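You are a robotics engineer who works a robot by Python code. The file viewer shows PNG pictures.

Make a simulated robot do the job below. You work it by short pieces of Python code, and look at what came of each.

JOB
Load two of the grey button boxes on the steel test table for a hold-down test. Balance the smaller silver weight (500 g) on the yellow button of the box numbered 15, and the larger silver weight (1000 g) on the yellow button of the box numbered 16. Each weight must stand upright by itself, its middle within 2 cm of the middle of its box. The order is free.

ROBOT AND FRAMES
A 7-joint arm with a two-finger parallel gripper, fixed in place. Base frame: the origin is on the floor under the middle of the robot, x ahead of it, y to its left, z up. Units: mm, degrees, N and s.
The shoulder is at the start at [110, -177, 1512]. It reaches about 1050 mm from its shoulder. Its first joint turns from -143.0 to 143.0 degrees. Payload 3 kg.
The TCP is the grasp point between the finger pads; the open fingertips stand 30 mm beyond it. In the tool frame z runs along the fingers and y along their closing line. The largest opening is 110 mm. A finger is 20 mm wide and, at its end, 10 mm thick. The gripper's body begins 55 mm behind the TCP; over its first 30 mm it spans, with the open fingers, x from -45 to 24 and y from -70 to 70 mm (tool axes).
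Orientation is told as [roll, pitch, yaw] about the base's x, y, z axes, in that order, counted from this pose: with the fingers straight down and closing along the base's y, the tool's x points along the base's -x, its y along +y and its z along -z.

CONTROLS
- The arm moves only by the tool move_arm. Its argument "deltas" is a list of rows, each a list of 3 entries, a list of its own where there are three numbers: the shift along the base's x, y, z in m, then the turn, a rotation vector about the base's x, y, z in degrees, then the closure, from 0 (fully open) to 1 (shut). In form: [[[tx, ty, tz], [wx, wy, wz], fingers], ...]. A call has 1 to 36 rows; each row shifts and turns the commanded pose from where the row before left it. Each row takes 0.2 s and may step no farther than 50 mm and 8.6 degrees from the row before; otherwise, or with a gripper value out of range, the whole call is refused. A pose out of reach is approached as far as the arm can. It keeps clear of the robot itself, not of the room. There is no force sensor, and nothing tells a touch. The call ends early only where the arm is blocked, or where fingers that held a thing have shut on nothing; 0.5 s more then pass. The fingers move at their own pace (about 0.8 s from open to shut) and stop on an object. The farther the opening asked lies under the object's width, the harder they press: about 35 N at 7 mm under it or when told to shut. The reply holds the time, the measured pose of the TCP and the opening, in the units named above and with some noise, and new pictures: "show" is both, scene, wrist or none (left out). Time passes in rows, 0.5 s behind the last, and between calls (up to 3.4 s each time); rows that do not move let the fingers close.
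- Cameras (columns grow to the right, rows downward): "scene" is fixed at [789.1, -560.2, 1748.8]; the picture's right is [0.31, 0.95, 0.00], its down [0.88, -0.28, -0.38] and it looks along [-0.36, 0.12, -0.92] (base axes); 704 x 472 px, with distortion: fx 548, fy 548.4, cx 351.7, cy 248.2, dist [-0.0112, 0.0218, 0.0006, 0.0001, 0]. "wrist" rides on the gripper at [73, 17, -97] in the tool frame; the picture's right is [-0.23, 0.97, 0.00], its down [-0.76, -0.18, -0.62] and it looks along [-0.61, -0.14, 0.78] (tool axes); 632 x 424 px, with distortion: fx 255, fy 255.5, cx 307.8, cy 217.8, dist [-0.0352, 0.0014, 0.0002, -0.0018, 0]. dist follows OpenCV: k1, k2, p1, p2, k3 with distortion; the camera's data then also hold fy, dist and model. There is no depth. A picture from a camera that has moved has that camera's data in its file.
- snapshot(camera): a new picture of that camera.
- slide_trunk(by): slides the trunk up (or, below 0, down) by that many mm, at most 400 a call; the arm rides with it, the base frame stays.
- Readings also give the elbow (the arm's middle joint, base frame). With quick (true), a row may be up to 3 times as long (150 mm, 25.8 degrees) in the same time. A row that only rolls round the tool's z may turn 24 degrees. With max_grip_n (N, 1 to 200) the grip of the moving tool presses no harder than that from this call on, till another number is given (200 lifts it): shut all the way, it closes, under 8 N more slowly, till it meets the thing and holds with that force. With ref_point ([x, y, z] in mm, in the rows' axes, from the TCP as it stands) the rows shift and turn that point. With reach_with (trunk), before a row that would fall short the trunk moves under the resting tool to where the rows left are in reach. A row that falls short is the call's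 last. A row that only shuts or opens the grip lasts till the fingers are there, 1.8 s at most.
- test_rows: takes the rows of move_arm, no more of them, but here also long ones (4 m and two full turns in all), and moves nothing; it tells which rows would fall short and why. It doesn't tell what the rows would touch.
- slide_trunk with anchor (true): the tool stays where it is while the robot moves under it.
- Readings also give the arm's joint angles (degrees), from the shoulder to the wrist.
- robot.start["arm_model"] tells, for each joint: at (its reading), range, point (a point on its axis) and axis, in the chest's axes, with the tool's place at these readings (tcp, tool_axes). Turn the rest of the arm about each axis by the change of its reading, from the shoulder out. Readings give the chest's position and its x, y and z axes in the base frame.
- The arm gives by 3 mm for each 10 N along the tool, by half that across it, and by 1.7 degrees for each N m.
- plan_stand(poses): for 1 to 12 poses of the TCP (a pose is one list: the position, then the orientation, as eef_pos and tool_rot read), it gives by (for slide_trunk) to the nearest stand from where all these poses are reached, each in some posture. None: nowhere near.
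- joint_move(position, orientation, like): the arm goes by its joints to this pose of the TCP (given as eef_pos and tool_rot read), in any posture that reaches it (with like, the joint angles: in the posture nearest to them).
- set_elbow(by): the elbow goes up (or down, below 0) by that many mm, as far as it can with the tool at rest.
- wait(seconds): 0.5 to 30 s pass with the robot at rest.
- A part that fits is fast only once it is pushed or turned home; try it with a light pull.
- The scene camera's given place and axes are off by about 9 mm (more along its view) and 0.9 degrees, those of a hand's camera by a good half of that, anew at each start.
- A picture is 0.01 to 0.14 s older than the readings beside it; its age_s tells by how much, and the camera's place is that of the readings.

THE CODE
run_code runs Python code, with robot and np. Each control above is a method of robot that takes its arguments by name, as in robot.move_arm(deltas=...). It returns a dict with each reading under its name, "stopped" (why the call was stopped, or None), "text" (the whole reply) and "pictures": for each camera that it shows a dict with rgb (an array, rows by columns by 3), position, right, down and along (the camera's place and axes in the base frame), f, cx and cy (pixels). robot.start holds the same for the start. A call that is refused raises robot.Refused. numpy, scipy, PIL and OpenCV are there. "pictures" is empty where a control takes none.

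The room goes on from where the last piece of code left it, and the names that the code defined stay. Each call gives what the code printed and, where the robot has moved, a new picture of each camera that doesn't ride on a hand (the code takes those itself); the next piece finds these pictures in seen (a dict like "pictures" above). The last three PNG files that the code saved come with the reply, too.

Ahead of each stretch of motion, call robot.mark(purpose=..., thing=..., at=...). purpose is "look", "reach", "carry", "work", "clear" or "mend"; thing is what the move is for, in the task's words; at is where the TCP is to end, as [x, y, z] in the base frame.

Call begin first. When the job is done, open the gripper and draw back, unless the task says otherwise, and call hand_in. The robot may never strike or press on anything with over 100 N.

Request:
begin()

```text
The code runs in /workdir/runs/start0.
clock: 0.0
eef_pos: [131.6, -751.5, 1010.5]
tool_rot: [0.0, 0.0, -0.1]
width: 110.1
joint angles: [53.5, 14.2, 31.3, 16.5, 48.2, -39.5, -77.9]
elbow: [88.0, -536.3, 1208.9]
trunk travel left (down, up): [-819.0, 71.0]
chest position: [0.6, -4.7, 1427.5]
chest axes: [[1.0, 0.0002, -0.0002], [-0.0002, 1.0, 0.0032], [0.0002, -0.0032, 1.0]]
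at 0 s; pictures: scene
```

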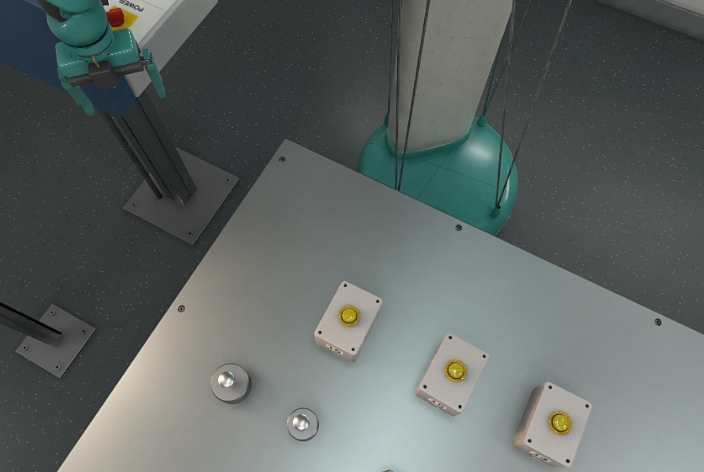

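```python
from PIL import Image
import cv2
s=robot.start
print({k:v for k,v in s.items() if k!='pictures'})
for k,p in s['pictures'].items():
    print(k,{a:b for a,b in p.items() if a!='rgb'})
sc=robot.snapshot(camera='scene')['pictures']['scene']
w=robot.snapshot(camera='wrist')['pictures']['wrist']
print({a:b for a,b in w.items() if a!='rgb'})
Image.fromarray(sc['rgb']).resize((1408,944),Image.LANCZOS).save('sc.png')
Image.fromarray(sc['rgb'][260:472,190:620]).resize((1720,848),Image.LANCZOS).save('sc2.png')
Image.fromarray(w['rgb']).resize((1264,848),Image.LANCZOS).save('w.png')
```

```text
{'stopped': None, 'text': 'clock: 0.0\neef_pos: [131.6, -751.5, 1010.5]\ntool_rot: [0.0, 0.0, -0.1]\nwidth: 110.1\njoint angles: [53.5, 14.2, 31.3, 16.5, 48.2, -39.5, -77.9]\nelbow: [88.0, -536.3, 1208.9]\ntrunk travel left (down, up): [-819.0, 71.0]\nchest position: [0.6, -4.7, 1427.5]\nchest axes: [[1.0, 0.0002, -0.0002], [-0.0002, 1.0, 0.0032], [0.0002, -0.0032, 1.0]]', 'clock': 0.0, 'eef_pos': [131.6, -751.5, 1010.5], 'tool_rot': [0.0, 0.0, -0.1], 'width': 110.1, 'joint angles': [53.5, 14.2, 31.3, 16.5, 48.2, -39.5, -77.9], 'elbow': [88.0, -536.3, 1208.9], 'trunk travel left (down, up)': [-819.0, 71.0], 'chest position': [0.6, -4.7, 1427.5], 'chest axes': [[1.0, 0.0002, -0.0002], [-0.0002, 1.0, 0.0032], [0.0002, -0.0032, 1.0]], 'arm_model': {'at': [53.47, 14.16, 31.3, 16.45, 48.16, -39.45, -77.95], 'range': [[-141.0, 141.0], [-24.0, 37.0], [-36.0, 36.0], [-17.0, 37.0], [-164.0, 164.0], [-39.0, 39.0], [-172.0, 172.0]], 'point': [[109.7, -172.4, 85.7], [137.6, -210.7, -119.7], [159.0, -296.7, -208.5], [85.6, -532.8, -214.3], [97.5, -588.7, -183.1], [130.5, -742.7, -217.0], [130.5, -743.1, -277.0]], 'axis': [[0.0002, -0.0032, -1.0], [-2.4106, -1.7858, 0.0052], [-0.8777, 1.1809,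 -1.3547], [-2.9072, 0.84, 2.6158], [0.1838, -0.8579, 0.4798], [-2.9336, -0.6278, 0.0012], [0.0008, -0.0055, -1.0]], 'slides': [False, False, False, False, False, False, False], 'tcp': [130.6, -743.8, -412.0], 'tool_axes': [[-1.0, -0.0005, -0.0008], [-0.0005, 1.0, -0.0055], [0.0008, -0.0055, -1.0]]}}
scene {'position': array([ 789.1, -560.2, 1748.8]), 'right': array([0.3052, 0.9523, 0.    ]), 'down': array([ 0.8799, -0.282 , -0.3824]), 'along': array([-0.3642,  0.1167, -0.924 ]), 'f': 548.0, 'cx': 351.7, 'cy': 248.2, 'fy': 548.4, 'dist': array([-0.0112,  0.0218,  0.0006,  0.0001,  0.    ]), 'model': 'radial', 'age_s': 0.141}
wrist {'position': array([  58.8, -733.8, 1106.8]), 'right': array([2.263e-01, 9.741e-01, 9.000e-04]), 'down': array([ 0.7614, -0.1775,  0.6234]), 'along': array([ 0.6074, -0.1404, -0.7819]), 'f': 255.0, 'cx': 307.8, 'cy': 217.8, 'fy': 255.5, 'dist': array([-0.0352,  0.0014,  0.0002, -0.0018,  0.    ]), 'model': 'radial', 'age_s': 0.114}
{'position': array([  58.8, -733.8, 1106.8]), 'right': array([2.263e-01, 9.741e-01, 9.000e-04]), 'down': array([ 0.7614, -0.1775,  0.6234]), 'along': array([ 0.6074, -0.1404, -0.7819]), 'f': 255.0, 'cx': 307.8, 'cy': 217.8, 'fy': 255.5, 'dist': array([-0.0352,  0.0014,  0.0002, -0.0018,  0.    ]), 'model': 'radial', 'age_s': 0.114}
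at 0 s; pictures: sc.png, sc2.png, w.png
```

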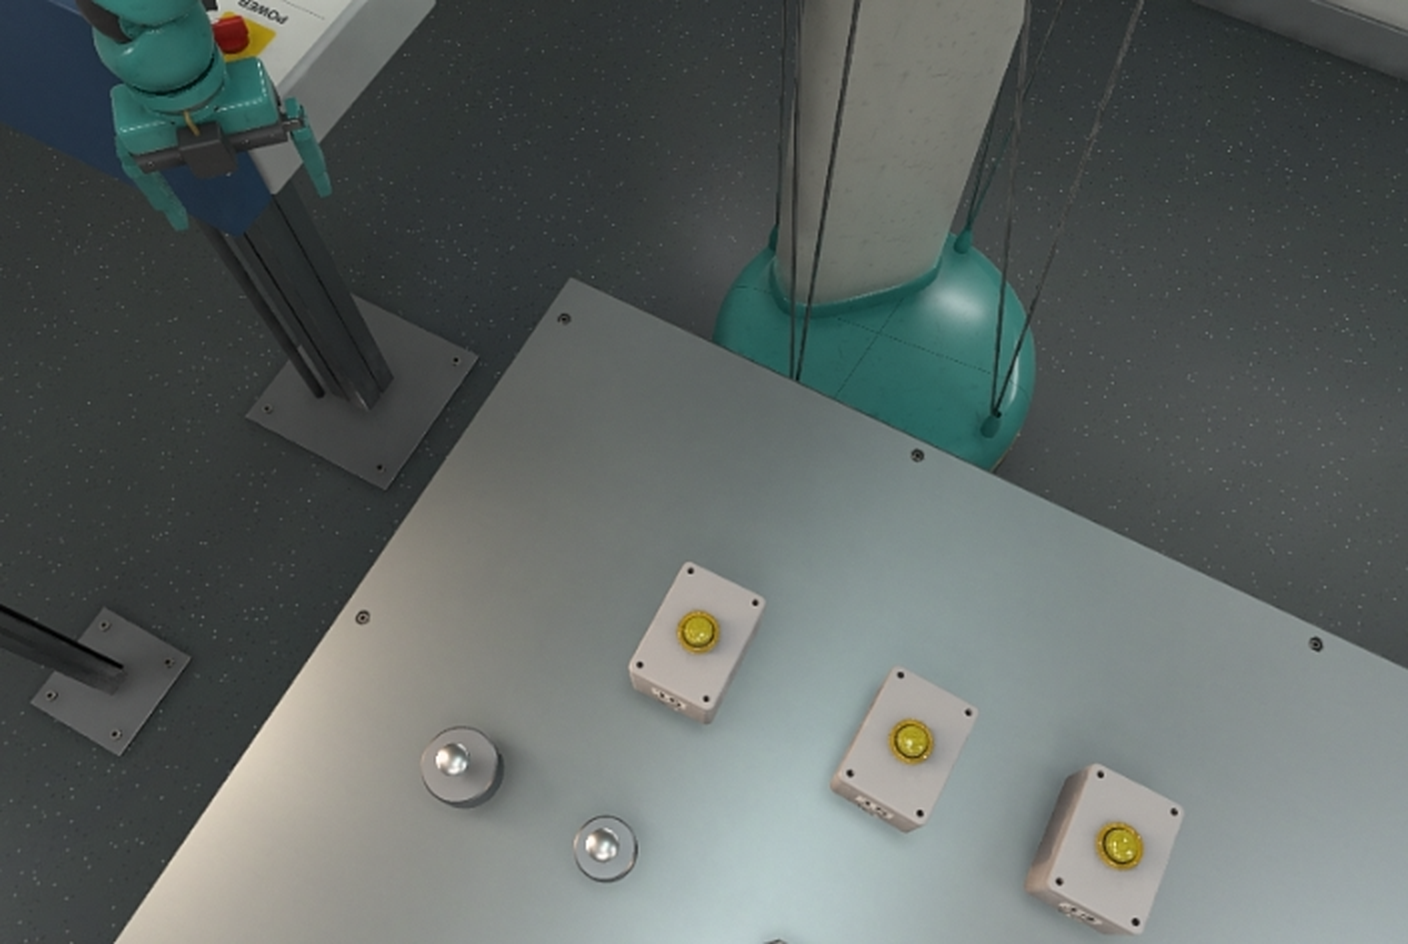

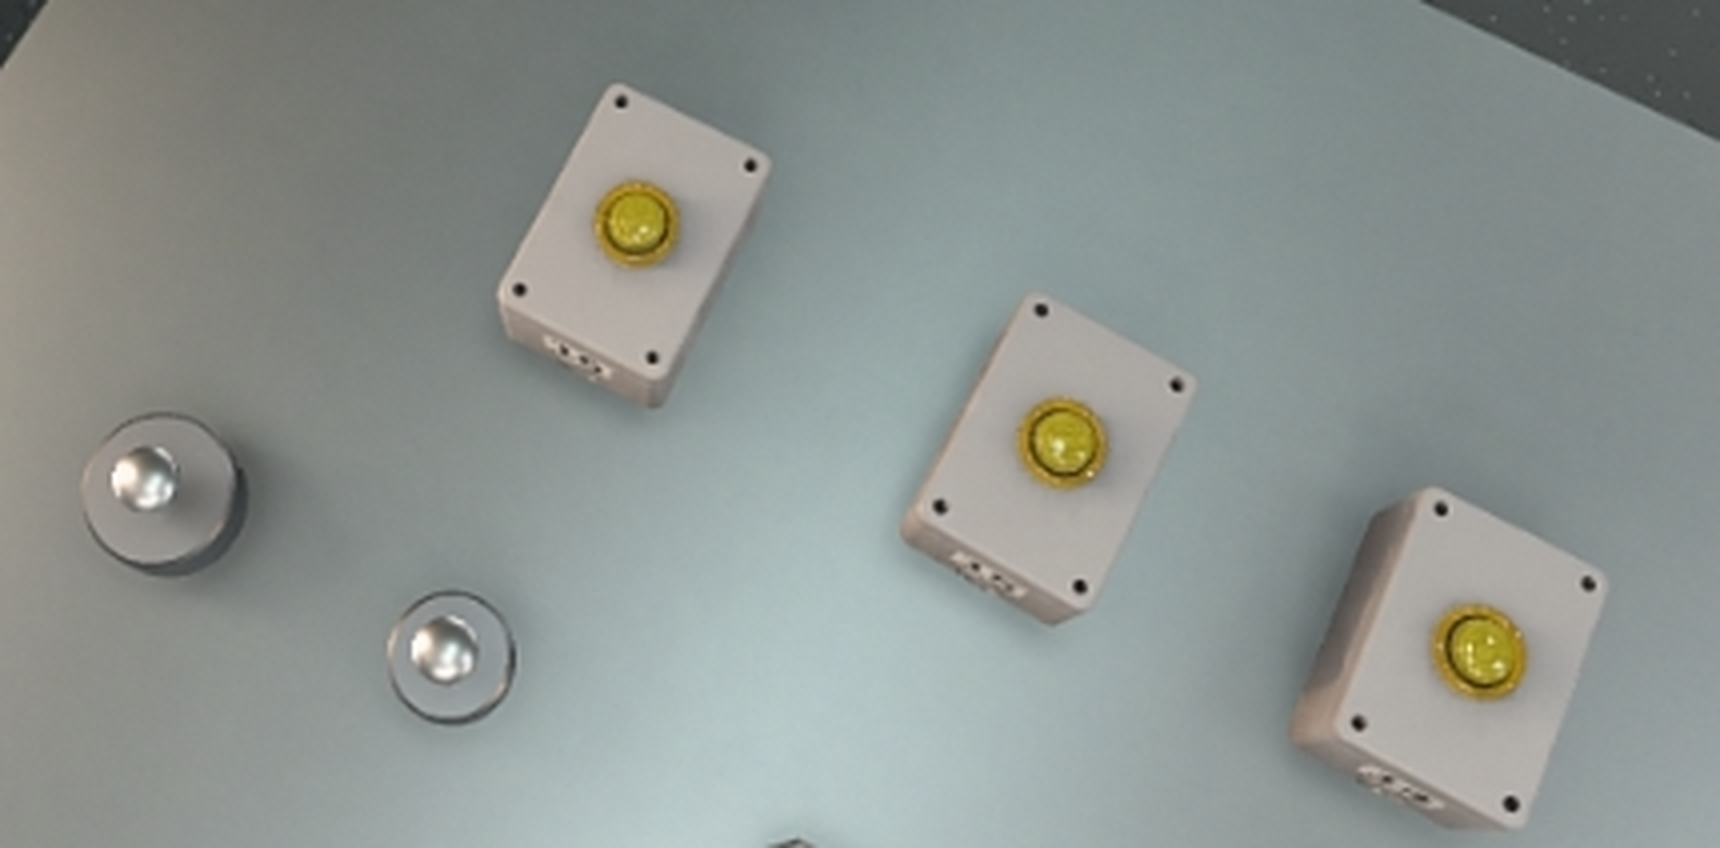

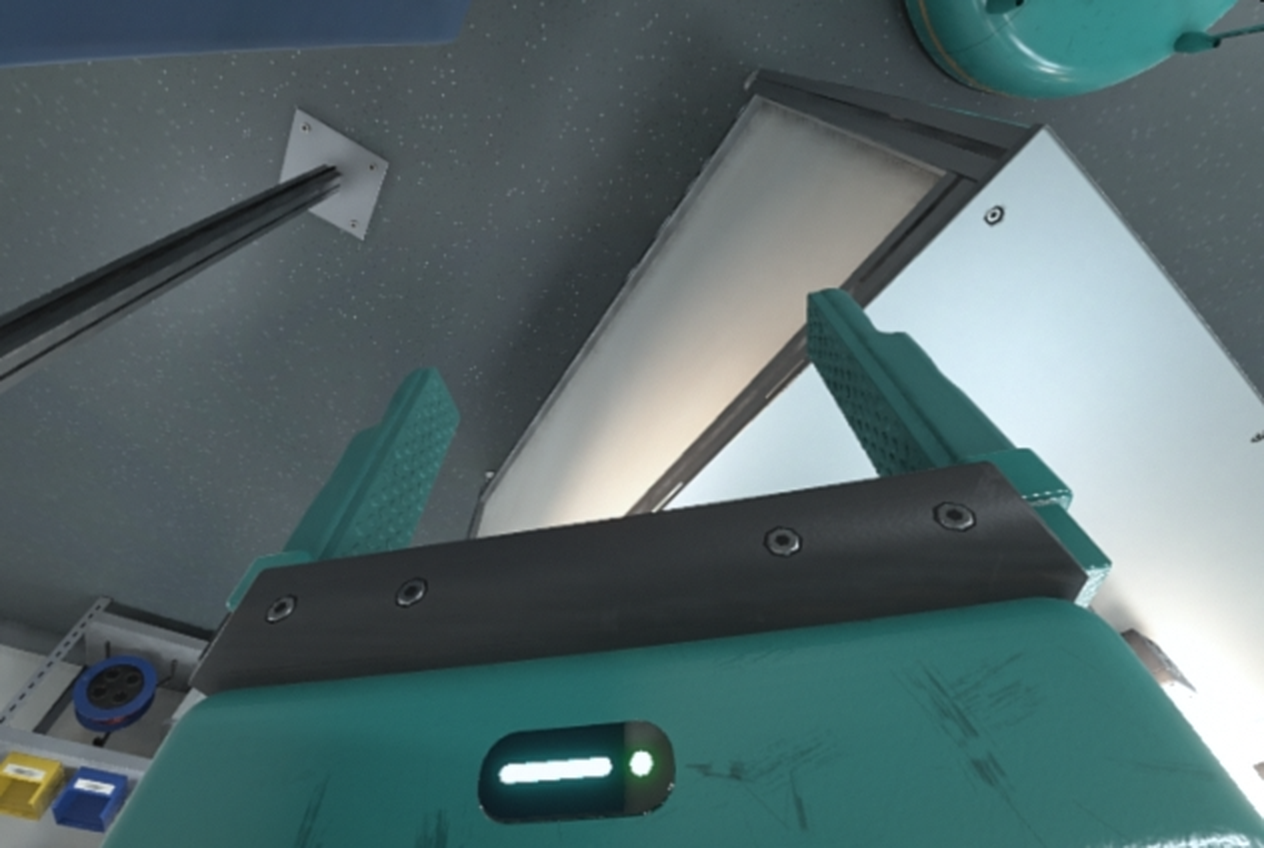

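```python
def K_(p): return np.array([[p['f'],0,p['cx']],[0,p.get('fy',p['f']),p['cy']],[0,0,1.]])
def Rc(p):
    R=np.stack([p['right'],p['down'],p['along']],1).astype(float)
    u,_,vt=np.linalg.svd(R); return u@vt
def ray(p,uv):
    n=cv2.undistortPoints(np.array([[uv]],float),K_(p),np.array(p['dist'],float))[0,0]
    d=Rc(p)@np.array([n[0],n[1],1.]); return np.array(p['position'],float),d/np.linalg.norm(d)
def atz(p,uv,z):
    o,d=ray(p,uv); return o+d*(z-o[2])/d[2]
def proj(p,X):
    X=np.atleast_2d(np.array(X,float)); Xc=(X-np.array(p['position']))@Rc(p)
    return cv2.projectPoints(Xc,np.zeros(3),np.zeros(3),K_(p),np.array(p['dist'],float))[0][:,0]
def tri(obs):
    A=np.zeros((3,3));b=np.zeros(3);rs=[ray(p,uv) for p,uv in obs]
    for o,d in rs:
        M=np.eye(3)-np.outer(d,d);A+=M;b+=M@o
    X=np.linalg.solve(A,b)
    return X,[round(float(np.linalg.norm(np.cross(X-o,d))),1) for o,d in rs]
def avg(cam,n=8):
    ps=[robot.snapshot(camera=cam)['pictures'][cam] for i in range(n)]
    p=dict(ps[-1]); p['rgb']=np.mean([q['rgb'].astype(float) for q in ps],0)
    for k in ['position','right','down','along']: p[k]=np.mean([q[k] for q in ps],0)
    return p
def crop(p,x0,y0,x1,y1,k,name=None,grid=0):
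    a=np.clip(p['rgb'],0,255).astype(np.float32)[y0:y1,x0:x1]
    a=np.clip(cv2.resize(a,None,fx=k,fy=k,interpolation=cv2.INTER_CUBIC),0,255).astype(np.uint8)
    if grid:
        for x in range((x0//grid+1)*grid,x1,grid):
            X=int((x-x0+.5)*k); cv2.line(a,(X,0),(X,8),(255,0,0),1); cv2.putText(a,str(x),(X-12,20),0,.4,(255,0,0),1)
        for y in range((y0//grid+1)*grid,y1,grid):
            Y=int((y-y0+.5)*k); cv2.line(a,(0,Y),(8,Y),(255,0,0),1); cv2.putText(a,str(y),(10,Y+4),0,.4,(255,0,0),1)
    if name: Image.fromarray(a).save(name)
    return a
np.set_printoptions(precision=2,suppress=True)
S0=avg('scene',16); W0=avg('wrist',4)
for a,b in [((285.5,138.7),(521.3,62.3)),((282,159),(496.7,107.3)),((458.5,227.4),(629,218.3))]:
    print(tri([(S0,a),(W0,b)]))
ims=[crop(S0,x-22,y-18,x+22,y+18,12) for x,y in [(334,349),(437,403),(540,456)]]
Image.fromarray(np.hstack(ims)).save('lab.png')
crop(S0,200,350,410,472,7,'wts.png',10);
```

```text
(array([ 142.22, -501.42,  788.61]), [8.6, 8.6])
(array([ 187.58, -521.18,  790.92]), [8.4, 8.4])
(array([ 436.81, -235.89,  784.32]), [8.9, 8.9])
Traceback (most recent call last):
  File "code2", line 40, in <module>
    Image.fromarray(np.hstack(ims)).save('lab.png')
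                    ~~~~~~~~~^^^^^
ValueError: all the input array dimensions except for the concatenation axis must match exactly, but along dimension 0, the array at index 0 has size 432 and the array at index 2 has size 408
at 0 s; pictures: none, as the robot has not moved
```

```python
ims=[crop(S0,x-22,y-16,x+22,y+16,12) for x,y in [(334,349),(437,403),(540,455)]]
Image.fromarray(np.hstack(ims)).save('lab.png')
crop(S0,200,350,410,472,7,'wts.png',10);
scr={0:[(621,102),(750,165),(652,357),(519,289)],1:[(1041,310),(1176,384),(1080,586),(940,507)],2:[(1441,509),(1588,583),(1511,804),(1358,722)]}
scr={k:[(190+(x+.5)/4-.5,260+(y+.5)/4-.5) for x,y in v] for k,v in scr.items()}
out=[]
for k,v in scr.items():
    P=np.array([atz(S0,u,850) for u in v]); print(k,P.mean(0),[np.linalg.norm(P[i]-P[(i+1)%4]).round(1) for i in range(4)])
    ex=(P[2]+P[3]-P[0]-P[1]); ex/=np.linalg.norm(ex); ey=np.cross([0,0,1],ex); print(np.degrees(np.arctan2(ex[1],ex[0])))
    c=(P[2]+P[3])/2+ex*8.5
    u,vv=np.meshgrid(np.arange(-50,50,.2),np.arange(-10,80,.2))
    X=c+u[...,None]*ey-vv[...,None]*np.array([0,0,1.])
    uv=proj(S0,X.reshape(-1,3)).reshape(*u.shape,2).astype(np.float32)
    out.append(np.clip(cv2.remap(S0['rgb'].astype(np.float32),uv[...,0],uv[...,1],cv2.INTER_CUBIC),0,255).astype(np.uint8))
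Image.fromarray(np.hstack(out)).save('rect.png')
for u in [(226,379.5),(301,422.5)]: print(atz(S0,u,860))
```

```text
0 [ 551.56 -489.55  850.  ] [np.float64(62.0), np.float64(92.4), np.float64(62.4), np.float64(92.3)]
-44.84012794160236
1 [ 691.09 -353.27  850.  ] [np.float64(61.6), np.float64(92.2), np.float64(62.1), np.float64(92.6)]
-47.4821685461819
2 [ 815.83 -228.19  850.  ] [np.float64(61.5), np.float64(92.3), np.float64(62.3), np.float64(91.8)]
-45.74351789810825
[ 593.53 -708.5   860.  ]
[ 693.33 -612.16  860.  ]
at 0 s; pictures: lab.png, wts.png, rect.png
```

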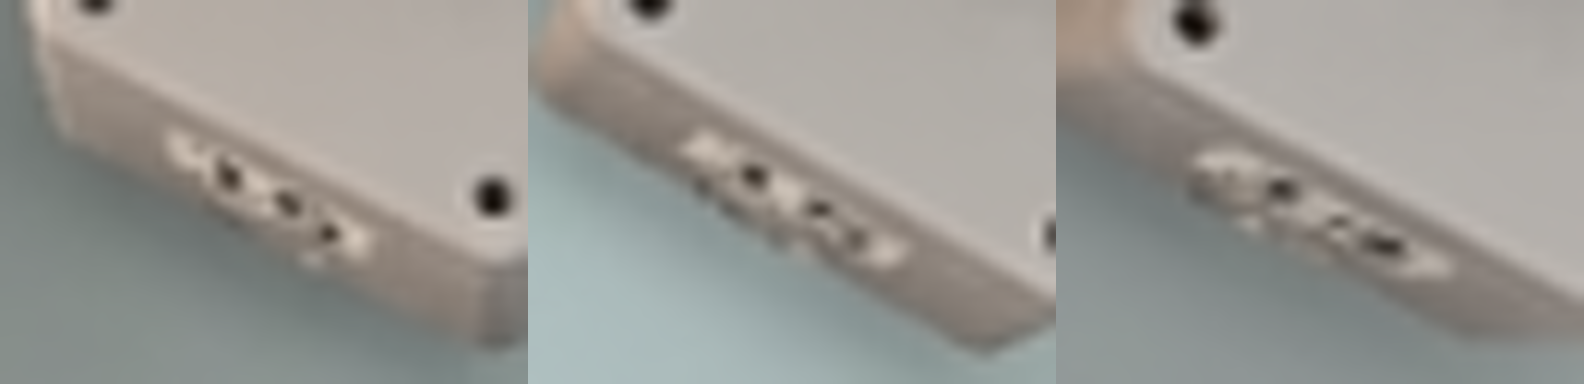

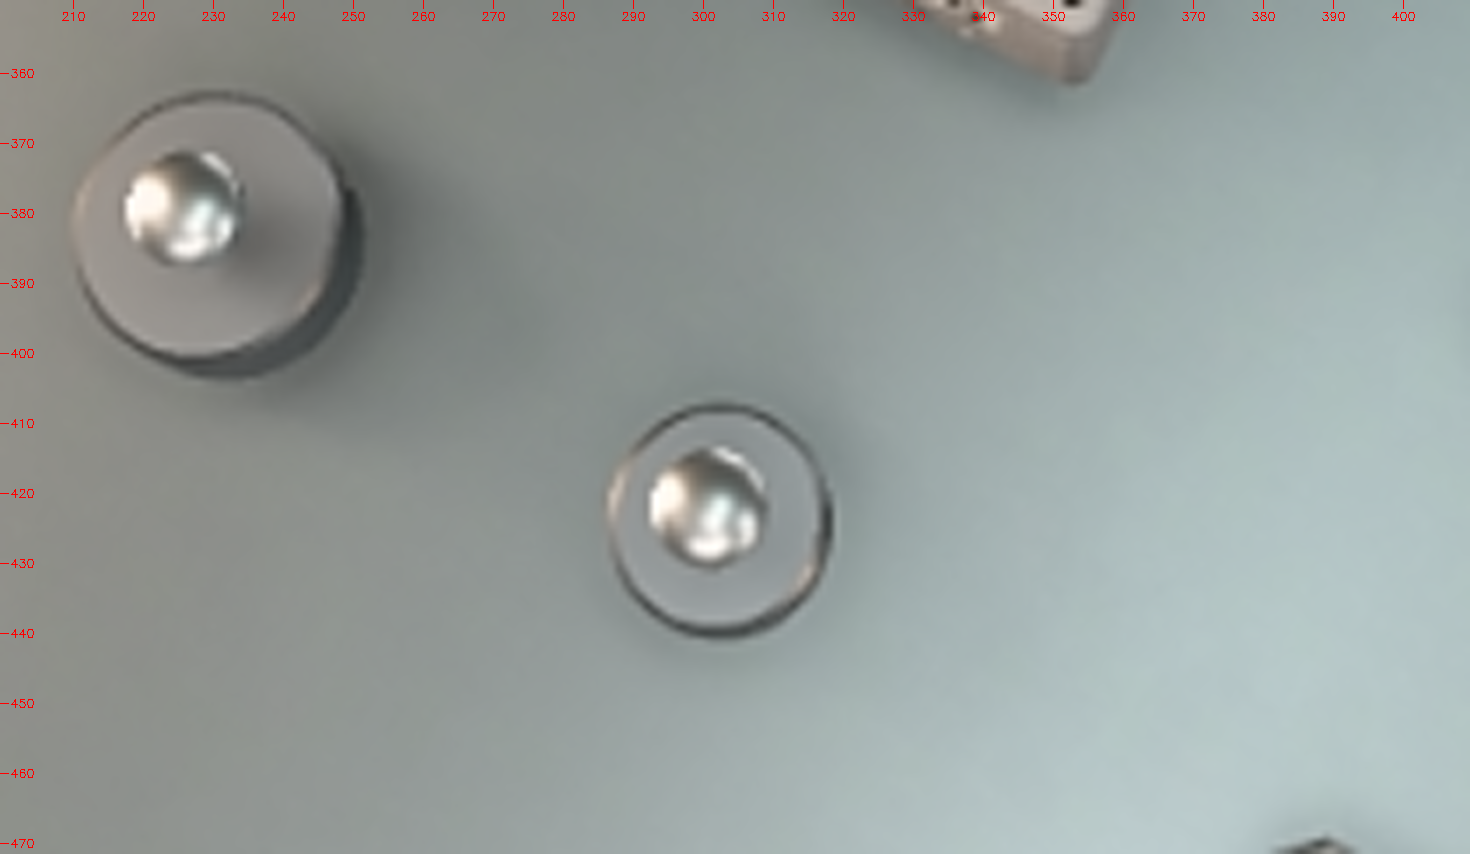

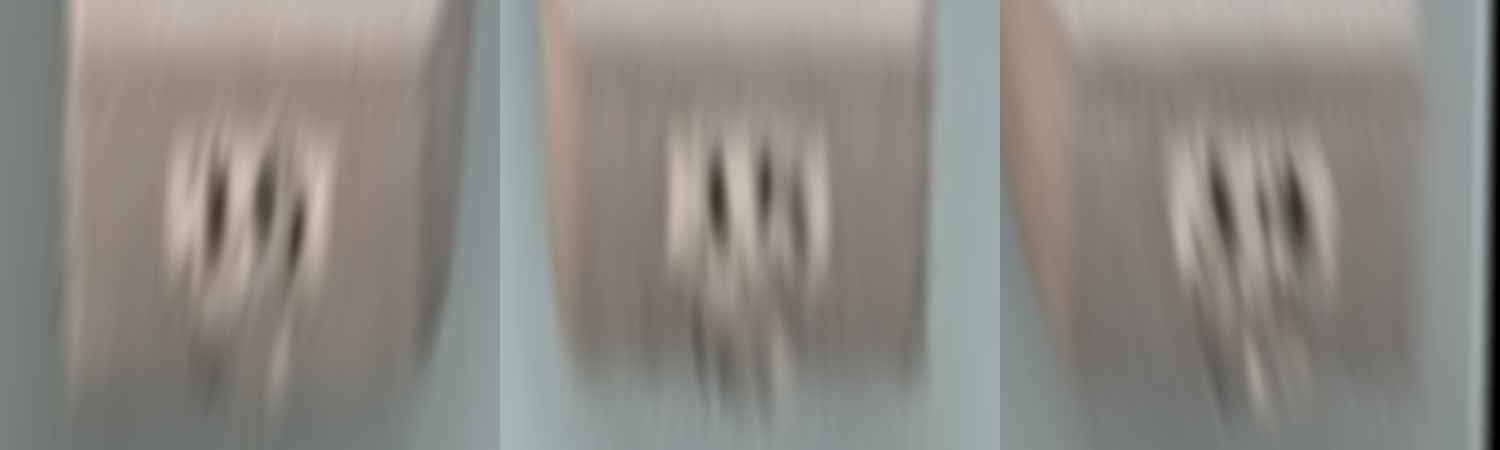

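```python
from scipy.spatial.transform import Rotation as Rot
R0=np.diag([-1.,1,-1])
def Rtool(rpy): return Rot.from_euler('xyz',rpy,degrees=True).as_matrix()@R0
print(atz(S0,(389,470),800))
for yaw in [0,45,70,90,120,135]:
    poses=[[594,-708,825,0,0,yaw],[693,-612,825,0,0,yaw],[552,-490,890,0,0,yaw],[691,-353,890,0,0,yaw],[816,-228,890,0,0,yaw],[594,-708,1000,0,0,yaw],[552,-490,1000,0,0,yaw]]
    try: print(yaw,robot.plan_stand(poses=poses)['text'])
    except Exception as e: print(yaw,e)
    try: print('   ',robot.test_rows(deltas=[[[.462,.043,-.02],[0,0,yaw],0],[[0,0,-.165],[0,0,0],0]])['text'])
    except Exception as e: print(yaw,e)
```

```text
[ 800.24 -500.88  800.  ]
0 by: None
    would fall short: row 1, 2 (row 1: the arm can't take that pose from this posture; short by 58.0 mm and 0.0 degrees; no clear posture reaches the last pose from here; with reach_with the robot looks for a place from which the rows are in reach)
45 by: None
    would fall short: row 1, 2 (row 1: the arm can't take that pose from this posture; short by 57.0 mm and 5.0 degrees; no clear posture reaches the last pose from here; with reach_with the robot looks for a place from which the rows are in reach)
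70 by: None
    would fall short: row 1, 2 (row 1: the arm can't take that pose from this posture; short by 57.0 mm and 9.0 degrees; no clear posture reaches the last pose from here; with reach_with the robot looks for a place from which the rows are in reach)
90 by: None
    would fall short: row 1, 2 (row 1: the arm can't take that pose from this posture; short by 58.0 mm and 11.0 degrees; no clear posture reaches the last pose from here; with reach_with the robot looks for a place from which the rows are in reach)
120 by: None
    would fall short: row 1, 2 (row 1: the arm can't take that pose from this posture; short by 57.0 mm and 15.0 degrees; no clear posture reaches the last pose from here; with reach_with the robot looks for a place from which the rows are in reach)
135 by: None
    would fall short: row 1, 2 (row 1: the arm can't take that pose from this posture; short by 57.0 mm and 16.0 degrees; no clear posture reaches the last pose from here; with reach_with the robot looks for a place from which the rows are in reach)
at 0 s; pictures: scene
```

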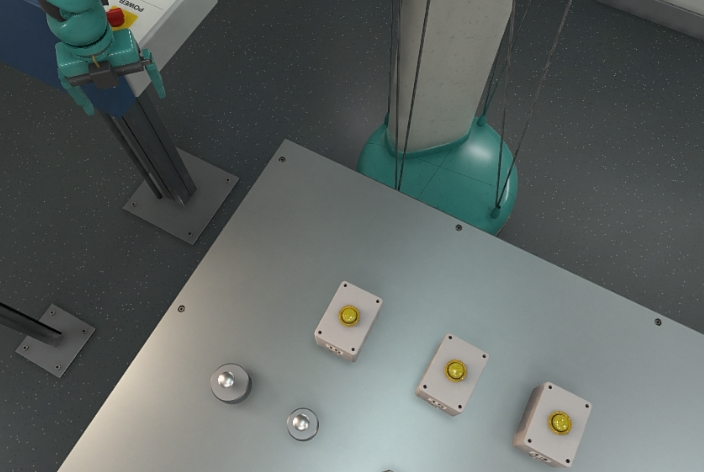

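```python
def rpy_of(R): return Rot.from_matrix(R@R0.T).as_euler('xyz',degrees=True)
def ori(yaw,lean=0,head=None):
    # fingers lean toward the heading 'head' by 'lean'
    if head is None: head=yaw
    h=np.radians(head); ax=np.array([np.sin(h),-np.cos(h),0])
    return Rot.from_rotvec(ax*np.radians(lean)).as_matrix()@Rtool([0,0,yaw])
pts={'L':[594,-708,825],'S':[693,-612,825],'B0':[552,-490,890],'B1':[691,-353,890],'B2':[816,-228,890]}
for n,P in pts.items():
    hd=np.degrees(np.arctan2(P[1]+177,P[0]-110))
    row=[]
    for lean in [0,5,10,20,30,45,60]:
        r=robot.plan_stand(poses=[list(map(float,P))+list(map(float,rpy_of(ori(hd,lean))))])
        row.append((lean,r.get('by')))
    print(n,round(hd),row)
print(r)
```

```text
L -48 [(0, None), (5, -300.0), (10, -400.0), (20, -300.0), (30, -300.0), (45, -200.0), (60, -200.0)]
S -37 [(0, None), (5, None), (10, -400.0), (20, -300.0), (30, -300.0), (45, -200.0), (60, -200.0)]
B0 -35 [(0, 0.0), (5, 0.0), (10, 0.0), (20, 0.0), (30, 0.0), (45, 0.0), (60, 0.0)]
B1 -17 [(0, -100.0), (5, -100.0), (10, -100.0), (20, -100.0), (30, 0.0), (45, 0.0), (60, 0.0)]
B2 -4 [(0, None), (5, -300.0), (10, -300.0), (20, -200.0), (30, -200.0), (45, -100.0), (60, -100.0)]
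{'stopped': None, 'text': 'by: -100.0', 'by': -100.0, 'pictures': {}}
at 0 s; pictures: scene
```

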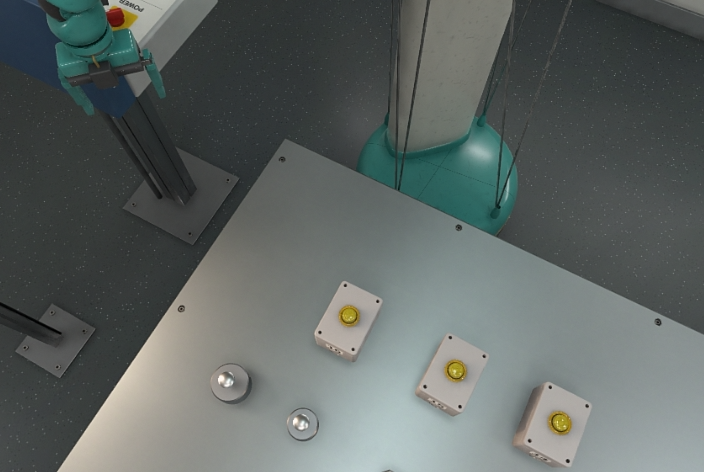

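```python
def pose(P,R): return list(map(float,P))+list(map(float,rpy_of(R)))
allp=[[594,-708,825],[693,-612,825],[552,-490,890],[691,-353,890],[816,-228,890],[594,-708,960],[552,-490,980],[691,-353,980],[693,-612,960],[680,-600,1020]]
for yaw in [90,110,125,135]:
    print(yaw,[(lean,robot.plan_stand(poses=[pose(P,ori(yaw,-lean)) for P in allp]).get('by'),robot.plan_stand(poses=[pose(P,ori(yaw,-lean)) for P in allp if P[0]<800]).get('by')) for lean in [10,15,20,25,30]])
print('console',tri([(S0,(120,116)),(W0,(228,19))]),atz(S0,(180,195),0),atz(S0,(55,340),0))
am=robot.start['arm_model']
def fk(q,chest):
    R=np.eye(3);t=np.zeros(3);pts=[]
    for i in range(7):
        a=np.array(am['axis'][i]);p=np.array(am['point'][i])
        pts.append(R@p+t+chest)
        Ri=Rot.from_rotvec(a*np.radians(q[i]-am['at'][i])).as_matrix()
        t=R@(p-Ri@p)+t;R=R@Ri
    return R@np.array(am['tcp'])+t+chest,R@np.array(am['tool_axes']).T,np.array(pts)
print(fk([0]*7,np.array(s['chest position'])))
```

```text
90 [(10, None, None), (15, None, None), (20, None, None), (25, None, -200.0), (30, None, -200.0)]
110 [(10, None, None), (15, None, None), (20, None, None), (25, -200.0, -200.0), (30, -200.0, -200.0)]
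125 [(10, None, None), (15, None, None), (20, -100.0, -100.0), (25, -200.0, -200.0), (30, -200.0, -200.0)]
135 [(10, None, None), (15, None, None), (20, -100.0, -100.0), (25, -200.0, -200.0), (30, -200.0, -200.0)]
console (array([  45.6 , -790.36,  873.16]), [0.0, 0.0]) [-286.47 -865.09    0.  ] [  112.37 -1351.01     0.  ]
(array([ 155.34, -213.93,  580.21]), array([[-1.,  0.,  0.],
       [ 0.,  1., -0.],
       [-0., -0., -1.]]), array([[ 110.3 , -177.1 , 1513.2 ],
       [ 157.17, -177.78, 1307.68],
       [ 157.22, -212.01, 1186.99],
       [ 260.54, -212.71,  962.29],
       [ 260.48, -212.93,  897.17],
       [ 155.22, -213.28,  775.21],
       [ 155.3 , -213.53,  715.21]]))
at 0 s; pictures: scene
```

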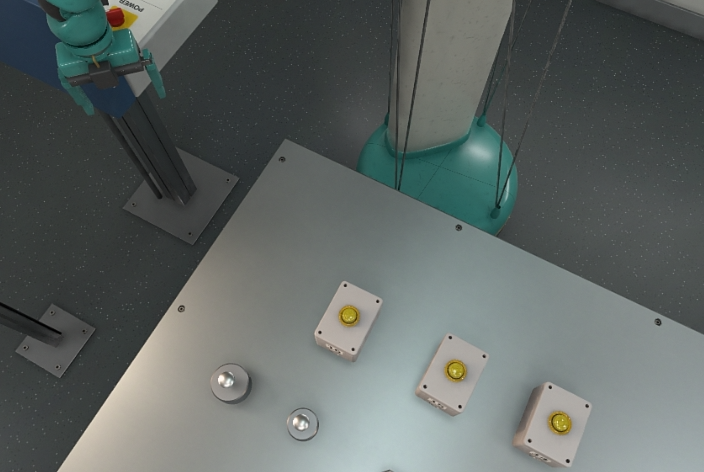

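```python
from scipy.optimize import least_squares
rng=np.array(am['range']); chest0=np.array(s['chest position'])
def ik(P,R,dz,q0):
    ch=chest0+[0,0,dz]
    def f(q):
        p,Rq,_=fk(q,ch)
        return np.r_[p-P,300*Rot.from_matrix(Rq@R.T).as_rotvec(),0.02*(q-q0)*np.array([1,3,2,4,1,3,1])]
    r=least_squares(f,np.clip(q0,rng[:,0]+.1,rng[:,1]-.1),bounds=(rng[:,0],rng[:,1]))
    return r.x,np.linalg.norm(r.fun[:6]),fk(r.x,ch)[2]
for dz in [-200,-250]:
  for yaw,lean in [(115,25),(125,22)]:
    print('dz',dz,yaw,lean); q=np.array([20,20,20,10,30,-20,-140.])
    for P in [[680,-600,1020],[693,-612,825],[693,-612,960],[691,-353,980],[691,-353,890],[594,-708,960],[594,-708,825],[552,-490,980],[552,-490,890],[816,-228,890]]:
        q,e,pp=ik(np.array(P,float),ori(yaw,-lean),dz,q)
        print(P,q.round(0),round(e,1),pp[3].round(0))
for dz in [-100,-200,-250]:
    q,e,pp=ik(np.array(s['eef_pos']),Rtool([0,0,0]),dz,np.array(s['joint angles'])); print(dz,q,e,pp[3])
```

```text
dz -200 115 25
[680, -600, 1020] [  21.   27.    5.   11.  -13.  -35. -151.] 16.7 [ 458. -389. 1161.]
[693, -612, 825] [  21.   21.    5.   11.   -9.  -28. -146.] 34.5 [ 453. -393. 1041.]
[693, -612, 960] [  22.   25.    5.   11.  -11.  -33. -150.] 26.5 [ 459. -394. 1123.]
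[691, -353, 980] [  26.   32.  -15.   -0.  -21.  -28. -109.] 0.0 [ 460. -254. 1241.]
[691, -353, 890] [  25.   28.  -16.   -1.  -27.  -25. -104.] 0.0 [ 478. -256. 1184.]
[594, -708, 960] [  34.   25.    5.   11.   -6.  -32. -161.] 12.7 [ 403. -466. 1124.]
[594, -708, 825] [  34.   21.    6.   11.   -4.  -28. -158.] 20.8 [ 397. -463. 1041.]
[552, -490, 980] [  49.   36.  -19.   -8.  -10.  -20. -123.] 0.0 [ 382. -334. 1302.]
[552, -490, 890] [  50.   32.  -21.   -8.  -23.  -17. -109.] 0.0 [ 408. -348. 1239.]
[816, -228, 890] [ -14.   23.    4.   11.  -20.  -33. -115.] 41.4 [ 519. -143. 1081.]
dz -200 125 22
[680, -600, 1020] [  23.   27.    5.   11.   -7.  -35. -161.] 18.7 [ 449. -402. 1163.]
[693, -612, 825] [  23.   21.    6.   11.   -3.  -29. -158.] 35.7 [ 445. -406. 1044.]
[693, -612, 960] [  23.   25.    5.   11.   -5.  -33. -160.] 28.3 [ 451. -407. 1125.]
[691, -353, 980] [  28.   32.  -15.   -1.  -15.  -27. -122.] 0.0 [ 455. -268. 1249.]
[691, -353, 890] [  27.   29.  -16.   -1.  -21.  -24. -116.] 0.0 [ 473. -271. 1192.]
[594, -708, 960] [  36.   25.    6.   11.   -0.  -33. -171.] 17.7 [ 391. -477. 1127.]
[594, -708, 825] [  36.   21.    6.   11.    2.  -28. -170.] 25.0 [ 386. -474. 1044.]
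[552, -490, 980] [  48.   36.  -16.   -8.   -4.  -19. -140.] 0.0 [ 377. -351. 1310.]
[552, -490, 890] [  48.   32.  -17.   -9.  -15.  -15. -129.] 0.0 [ 406. -365. 1247.]
[816, -228, 890] [ -13.   23.    5.   11.  -15.  -33. -126.] 34.4 [ 520. -157. 1083.]
dz -250 115 25
[680, -600, 1020] [  21.   29.    4.   11.  -14.  -36. -152.] 24.7 [ 454. -385. 1140.]
[693, -612, 825] [  21.   22.    5.   11.  -10.  -30. -148.] 28.4 [ 457. -394. 1021.]
[693, -612, 960] [  22.   27.    5.   11.  -12.  -34. -151.] 30.1 [ 458. -392. 1102.]
[691, -353, 980] [  26.   33.  -15.    1.  -18.  -31. -113.] 0.0 [ 451. -254. 1214.]
[691, -353, 890] [  27.   30.  -17.   -0.  -23.  -27. -107.] 0.0 [ 466. -258. 1164.]
[594, -708, 960] [  34.   27.    5.   11.   -7.  -34. -162.] 16.5 [ 401. -463. 1104.]
[594, -708, 825] [  34.   22.    5.   11.   -5.  -30. -159.] 14.6 [ 401. -466. 1022.]
[552, -490, 980] [  73.   37.  -31.   -1.   -2.  -27. -126.] 0.0 [ 332. -342. 1236.]
[552, -490, 890] [  72.   32.  -33.   -3.  -16.  -23. -116.] 0.0 [ 350. -355. 1187.]
[816, -228, 890] [ -14.   25.    4.   11.  -22.  -35. -117.] 40.3 [ 519. -142. 1061.]
dz -250 125 22
[680, -600, 1020] [  23.   29.    5.   11.   -8.  -36. -162.] 26.9 [ 445. -398. 1142.]
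[693, -612, 825] [  23.   23.    6.   11.   -4.  -30. -159.] 29.9 [ 449. -408. 1024.]
[693, -612, 960] [  23.   27.    5.   11.   -6.  -34. -161.] 32.2 [ 449. -405. 1105.]
[691, -353, 980] [  28.   34.  -15.    1.  -13.  -30. -125.] 0.0 [ 444. -268. 1220.]
[691, -353, 890] [  29.   31.  -17.   -0.  -18.  -26. -119.] 0.0 [ 461. -272. 1172.]
[594, -708, 960] [  36.   27.    6.   11.   -1.  -34. -172.] 21.7 [ 390. -474. 1107.]
[594, -708, 825] [  36.   23.    6.   11.    1.  -30. -170.] 19.1 [ 390. -477. 1025.]
[552, -490, 980] [  75.   37.  -30.   -1.    4.  -27. -139.] 0.0 [ 324. -356. 1238.]
[552, -490, 890] [  74.   33.  -32.   -2.   -9.  -23. -132.] 0.0 [ 342. -369. 1190.]
[816, -228, 890] [ -13.   25.    4.   11.  -16.  -35. -127.] 33.5 [ 520. -156. 1063.]
-100 [ 40.45  21.14  35.51   9.77  28.26 -39.   -95.78] 0.012044589325003848 [ 153.27 -538.08 1214.46]
-200 [ 44.56  30.18  27.49   6.63  -0.55 -39.   -99.78] 0.015108040621989246 [ 168.09 -540.11 1214.47]
-250 [ 54.32  33.51  19.42   4.69  -7.42 -39.   -96.06] 0.017939956412195205 [ 154.26 -538.18 1214.46]
at 0 s; pictures: none, as the robot has not moved
```

```python
def rows_long(P0,Ra,wps):
    rows=[];P=np.array(P0,float);R=Ra
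    for Q,Rq in wps:
        Q=np.array(Q,float)
        rows.append([list(map(float,(Q-P)/1000)),list(map(float,Rot.from_matrix(Rq@R.T).as_rotvec(degrees=True))),0]);P=Q;R=Rq
    return rows
for dz in [150,200,250,300]:
  for yaw,lean in [(115,20),(115,25),(125,20),(125,25),(120,30)]:
    R=ori(yaw,-lean);U=np.array([0,0,dz])
    w_=[(np.array(s['eef_pos'])+U,Rtool([0,0,0]))]+[(np.array(P)+U,R) for P in [[670,-590,1010],[693,-612,900],[693,-612,820],[693,-612,940],[691,-353,960],[691,-353,890],[594,-708,940],[594,-708,820],[552,-490,960],[552,-490,890],[816,-228,940],[816,-228,890]]]
    print(dz,yaw,lean,robot.test_rows(deltas=rows_long(s['eef_pos'],Rtool([0,0,0]),w_))['text'][:230])
```

```text
150 115 20 would fall short: row 1, 2, 3, 6, 10 (row 1: joint 3, 6 at its end (1 is at the shoulder); short by 122.0 mm and 0.0 degrees; another posture of the arm reaches the last pose; with reach_with the robot looks for a place from which
150 115 25 would fall short: row 1, 2, 3, 6, 10 (row 1: joint 3, 6 at its end (1 is at the shoulder); short by 122.0 mm and 0.0 degrees; another posture of the arm reaches the last pose; with reach_with the robot looks for a place from which
150 125 20 would fall short: row 1, 2 (row 1: joint 3, 6 at its end (1 is at the shoulder); short by 122.0 mm and 0.0 degrees; another posture of the arm reaches the last pose; with reach_with the robot looks for a place from which the rows 
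150 125 25 would fall short: row 1, 2 (row 1: joint 3, 6 at its end (1 is at the shoulder); short by 122.0 mm and 0.0 degrees; another posture of the arm reaches the last pose; with reach_with the robot looks for a place from which the rows 
150 120 30 would fall short: row 1, 2 (row 1: joint 3, 6 at its end (1 is at the shoulder); short by 122.0 mm and 0.0 degrees; another posture of the arm reaches the last pose; with reach_with the robot looks for a place from which the rows 
200 115 20 would fall short: row 1, 2, 3, 6, 7, 10, 11, 12 (row 1: joint 3, 6 at its end (1 is at the shoulder); short by 172.0 mm and 0.0 degrees; another posture of the arm reaches the last pose; with reach_with the robot looks for a place
200 115 25 would fall short: row 1, 2, 3, 6, 7, 10, 11, 12 (row 1: joint 3, 6 at its end (1 is at the shoulder); short by 172.0 mm and 0.0 degrees; another posture of the arm reaches the last pose; with reach_with the robot looks for a place
200 125 20 would fall short: row 1, 2, 3, 6, 7, 9, 10, 11, 12 (row 1: joint 3, 6 at its end (1 is at the shoulder); short by 172.0 mm and 0.0 degrees; another posture of the arm reaches the last pose; with reach_with the robot looks for a pl
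200 125 25 would fall short: row 1, 2, 3, 6, 7, 10 (row 1: joint 3, 6 at its end (1 is at the shoulder); short by 172.0 mm and 0.0 degrees; another posture of the arm reaches the last pose; with reach_with the robot looks for a place from wh
200 120 30 would fall short: row 1, 2, 3, 6, 7, 10, 12 (row 1: joint 3, 6 at its end (1 is at the shoulder); short by 172.0 mm and 0.0 degrees; another posture of the arm reaches the last pose; with reach_with the robot looks for a place fro
250 115 20 would fall short: row 1, 2, 3, 4, 6, 7, 8, 10, 11, 12, 13 (row 1: joint 3, 6 at its end (1 is at the shoulder); short by 222.0 mm and 0.0 degrees; another posture of the arm reaches the last pose; with reach_with the robot looks f
250 115 25 would fall short: row 1, 2, 3, 4, 6, 7, 8, 10, 11, 12, 13 (row 1: joint 3, 6 at its end (1 is at the shoulder); short by 222.0 mm and 0.0 degrees; another posture of the arm reaches the last pose; with reach_with the robot looks f
250 125 20 would fall short: row 1, 2, 3, 4, 6, 7, 8, 10, 11, 12 (row 1: joint 3, 6 at its end (1 is at the shoulder); short by 222.0 mm and 0.0 degrees; another posture of the arm reaches the last pose; with reach_with the robot looks for a
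250 125 25 would fall short: row 1, 2, 3, 6, 7, 8, 10, 11, 12, 13 (row 1: joint 3, 6 at its end (1 is at the shoulder); short by 222.0 mm and 0.0 degrees; another posture of the arm reaches the last pose; with reach_with the robot looks for 
250 120 30 would fall short: row 1, 2, 3, 6, 7, 8, 10, 11, 12, 13 (row 1: joint 3, 6 at its end (1 is at the shoulder); short by 222.0 mm and 0.0 degrees; another posture of the arm reaches the last pose; with reach_with the robot looks for 
300 115 20 would fall short: row 1, 2, 3, 4, 5, 6, 7, 8, 10, 11, 12, 13 (row 1: joint 3, 6 at its end (1 is at the shoulder); short by 272.0 mm and 0.0 degrees; another posture of the arm reaches the last pose; with reach_with the robot look
300 115 25 would fall short: row 1, 2, 3, 4, 5, 6, 7, 8, 10, 11, 12, 13 (row 1: joint 3, 6 at its end (1 is at the shoulder); short by 272.0 mm and 0.0 degrees; another posture of the arm reaches the last pose; with reach_with the robot look
300 125 20 would fall short: row 1, 2, 3, 4, 5, 6, 7, 8, 10, 11, 12 (row 1: joint 3, 6 at its end (1 is at the shoulder); short by 272.0 mm and 0.0 degrees; another posture of the arm reaches the last pose; with reach_with the robot looks fo
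300 125 25 would fall short: row 1, 2, 3, 4, 6, 7, 8, 10, 11, 12, 13 (row 1: joint 3, 6 at its end (1 is at the shoulder); short by 272.0 mm and 0.0 degrees; another posture of the arm reaches the last pose; with reach_with the robot looks f
300 120 30 would fall short: row 1, 2, 3, 4, 6, 7, 8, 10, 11, 12, 13 (row 1: joint 3, 6 at its end (1 is at the shoulder); short by 272.0 mm and 0.0 degrees; another posture of the arm reaches the last pose; with reach_with the robot looks f
at 0 s; pictures: scene
```

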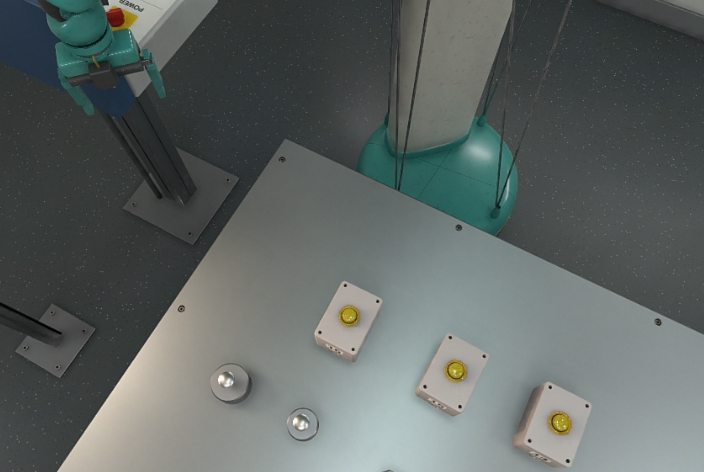

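```python
for dz in [70,100,130]:
  for yaw,lean in [(115,22),(125,18),(125,22),(125,26)]:
    R=ori(yaw,-lean);U=np.array([0,0,dz])
    w_=[([675,-590,1040],R)]+[(np.array(P)+U,R) for P in [[685,-600,920],[693,-612,880],[700,-620,810],[693,-612,940],[691,-353,960],[691,-353,890],[594,-708,940],[594,-708,810],[552,-490,960],[552,-490,890],[816,-228,940],[816,-228,890]]]
    print(dz,yaw,lean,robot.test_rows(deltas=rows_long(s['eef_pos'],Rtool([0,0,0]),w_))['text'][:200])
```

```text
70 115 22 would fall short: row 4 (row 4: the arm can't take that pose from this posture; short by 36.0 mm and 0.0 degrees; another posture of the arm reaches the last pose; with reach_with the robot looks for 
70 125 18 would fall short: row 4, 5, 9, 10, 11 (row 4: the arm can't take that pose from this posture; short by 48.0 mm and 0.0 degrees; another posture of the arm reaches the last pose; with reach_with the ro
70 125 22 would fall short: row 4, 10 (row 4: the arm can't take that pose from this posture; short by 25.0 mm and 0.0 degrees; another posture of the arm reaches the last pose; with reach_with the robot looks 
70 125 26 would fall short: row 4, 10 (row 4: the arm can't take that pose from this posture; short by 7.0 mm and 0.0 degrees; another posture of the arm reaches the last pose; with reach_with the robot looks f
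100 115 22 would fall short: row 4, 10 (row 4: the arm can't take that pose from this posture; short by 15.0 mm and 0.0 degrees; another posture of the arm reaches the last pose; with reach_with the robot looks 
100 125 18 would fall short: row 4, 10, 11 (row 4: the arm can't take that pose from this posture; short by 25.0 mm and 0.0 degrees; another posture of the arm reaches the last pose; with reach_with the robot lo
100 125 22 every row is in reach
100 125 26 every row is in reach
130 115 22 every row is in reach
130 125 18 would fall short: row 4, 10, 11, 12 (row 4: the arm can't take that pose from this posture; short by 6.0 mm and 0.0 degrees; another posture of the arm reaches the last pose; with reach_with the robot
130 125 22 every row is in reach
130 125 26 every row is in reach
at 0 s; pictures: scene
```

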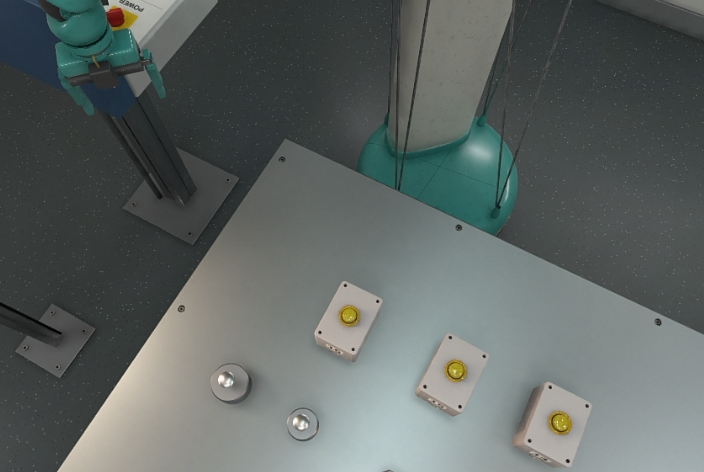

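```python
Rs=Rtool(s['tool_rot']); camT=Rs.T@(W0['position']-np.array(s['eef_pos'])); camR=Rs.T@Rc(W0); print(camT)
def simcam(P,R):
    p=dict(W0); p['position']=np.array(P)+R@camT; M=R@camR; p['right'],p['down'],p['along']=M.T; return p
labs=[[590,-528,820],[728,-394,820],[854,-268,820]]; btn=[[552,-490,862],[691,-353,862],[816,-228,862]]; wt=[[594,-708,830],[693,-612,830],[830,-510,800]]
ims=[]
for P,yaw,lean in [([690,-610,1045],120,22),([690,-610,915],120,22),([690,-610,1000],120,15),([690,-610,1045],100,15)]:
    p=simcam(P,ori(yaw,-lean)); a=W0['rgb'].astype(np.uint8).copy()
    for L,c in [(labs,(255,0,0)),(btn,(255,255,0)),(wt,(255,255,255))]:
        for u in proj(p,L): cv2.circle(a,tuple(map(int,u)),6,c,-1)
    ims.append(a)
Image.fromarray(np.vstack([np.hstack(ims[:2]),np.hstack(ims[2:])])).save('pred.png')
```

```text
[ 72.83  17.57 -96.3 ]
at 0 s; pictures: pred.png
```

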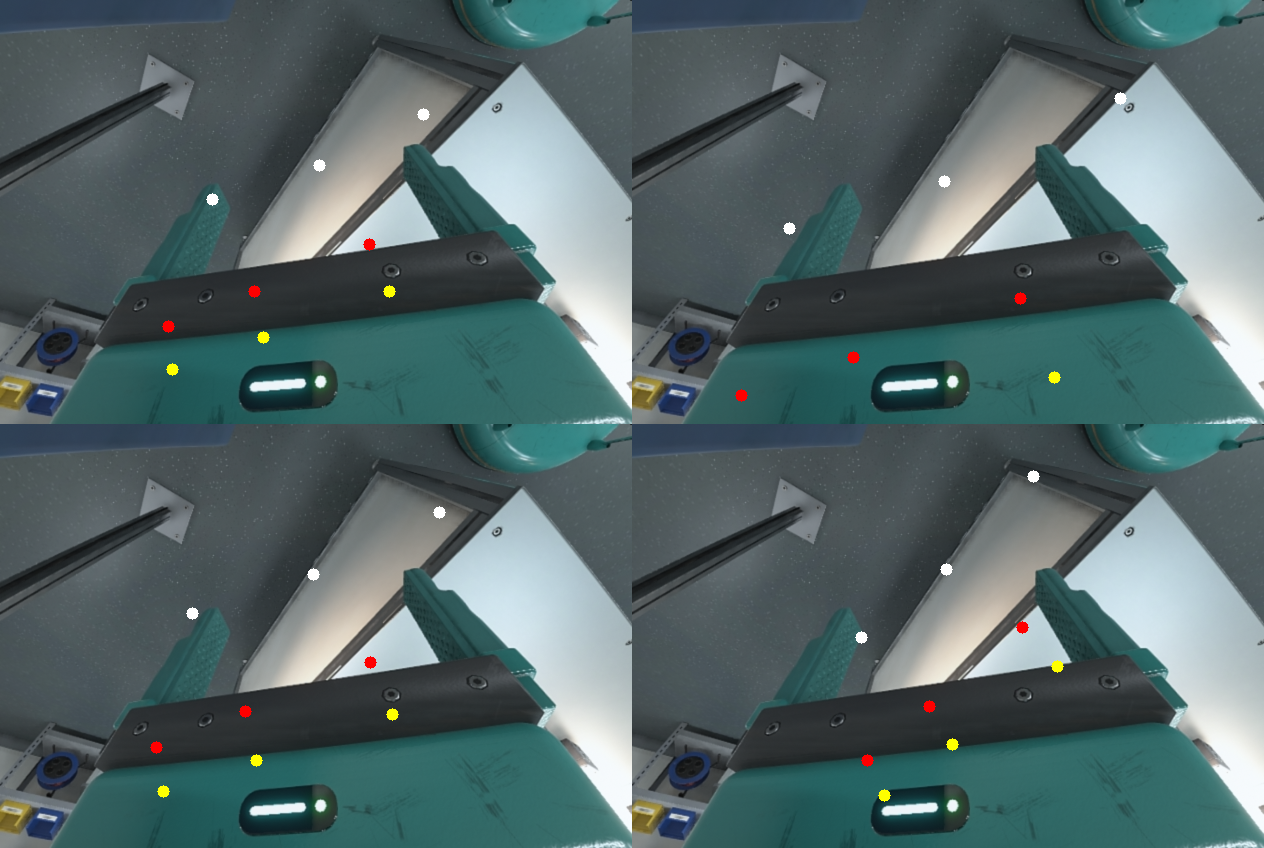

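```python
def st(s_,t_,z): return np.array([(s_+t_)/2**.5,(t_-s_)/2**.5,z])
ims=[]
for S_,T_,yaw,lean in [(865,70,130,3),(875,100,130,5),(865,100,135,3)]:
  P=st(S_,T_,1060)
  print(P,robot.test_rows(deltas=rows_long(s['eef_pos'],Rtool([0,0,0]),[(P,ori(yaw,-lean)),([685,-602,880+130],ori(125,-22)),([700,-620,810+130],ori(125,-22))]))['text'][:200])
  for z in [1060,930]:
    P=st(S_,T_,z)
    p=simcam(P,ori(yaw,-lean)); a=W0['rgb'].astype(np.uint8).copy()
    for L,c in [(labs,(255,0,0)),(btn,(255,255,0)),(wt,(255,255,255))]:
        for u in proj(p,L): cv2.circle(a,tuple(map(int,u)),6,c,-1)
    ims.append(a)
Image.fromarray(np.vstack([np.hstack(ims[i:i+2]) for i in (0,2,4)])).save('pred.png')
```

```text
[ 661.14 -562.15 1060.  ] would fall short: row 1 (row 1: joint 3, 6 at its end (1 is at the shoulder); short by 365.0 mm and 84.0 degrees; another posture of the arm reaches the last pose; with reach_with the robot looks for 
[ 689.43 -548.01 1060.  ] every row is in reach
[ 682.36 -540.94 1060.  ] would fall short: row 1 (row 1: joint 3, 6 at its end (1 is at the shoulder); short by 407.0 mm and 92.0 degrees; another posture of the arm reaches the last pose; with reach_with the robot looks for
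at 0 s; pictures: scene, pred.png
```

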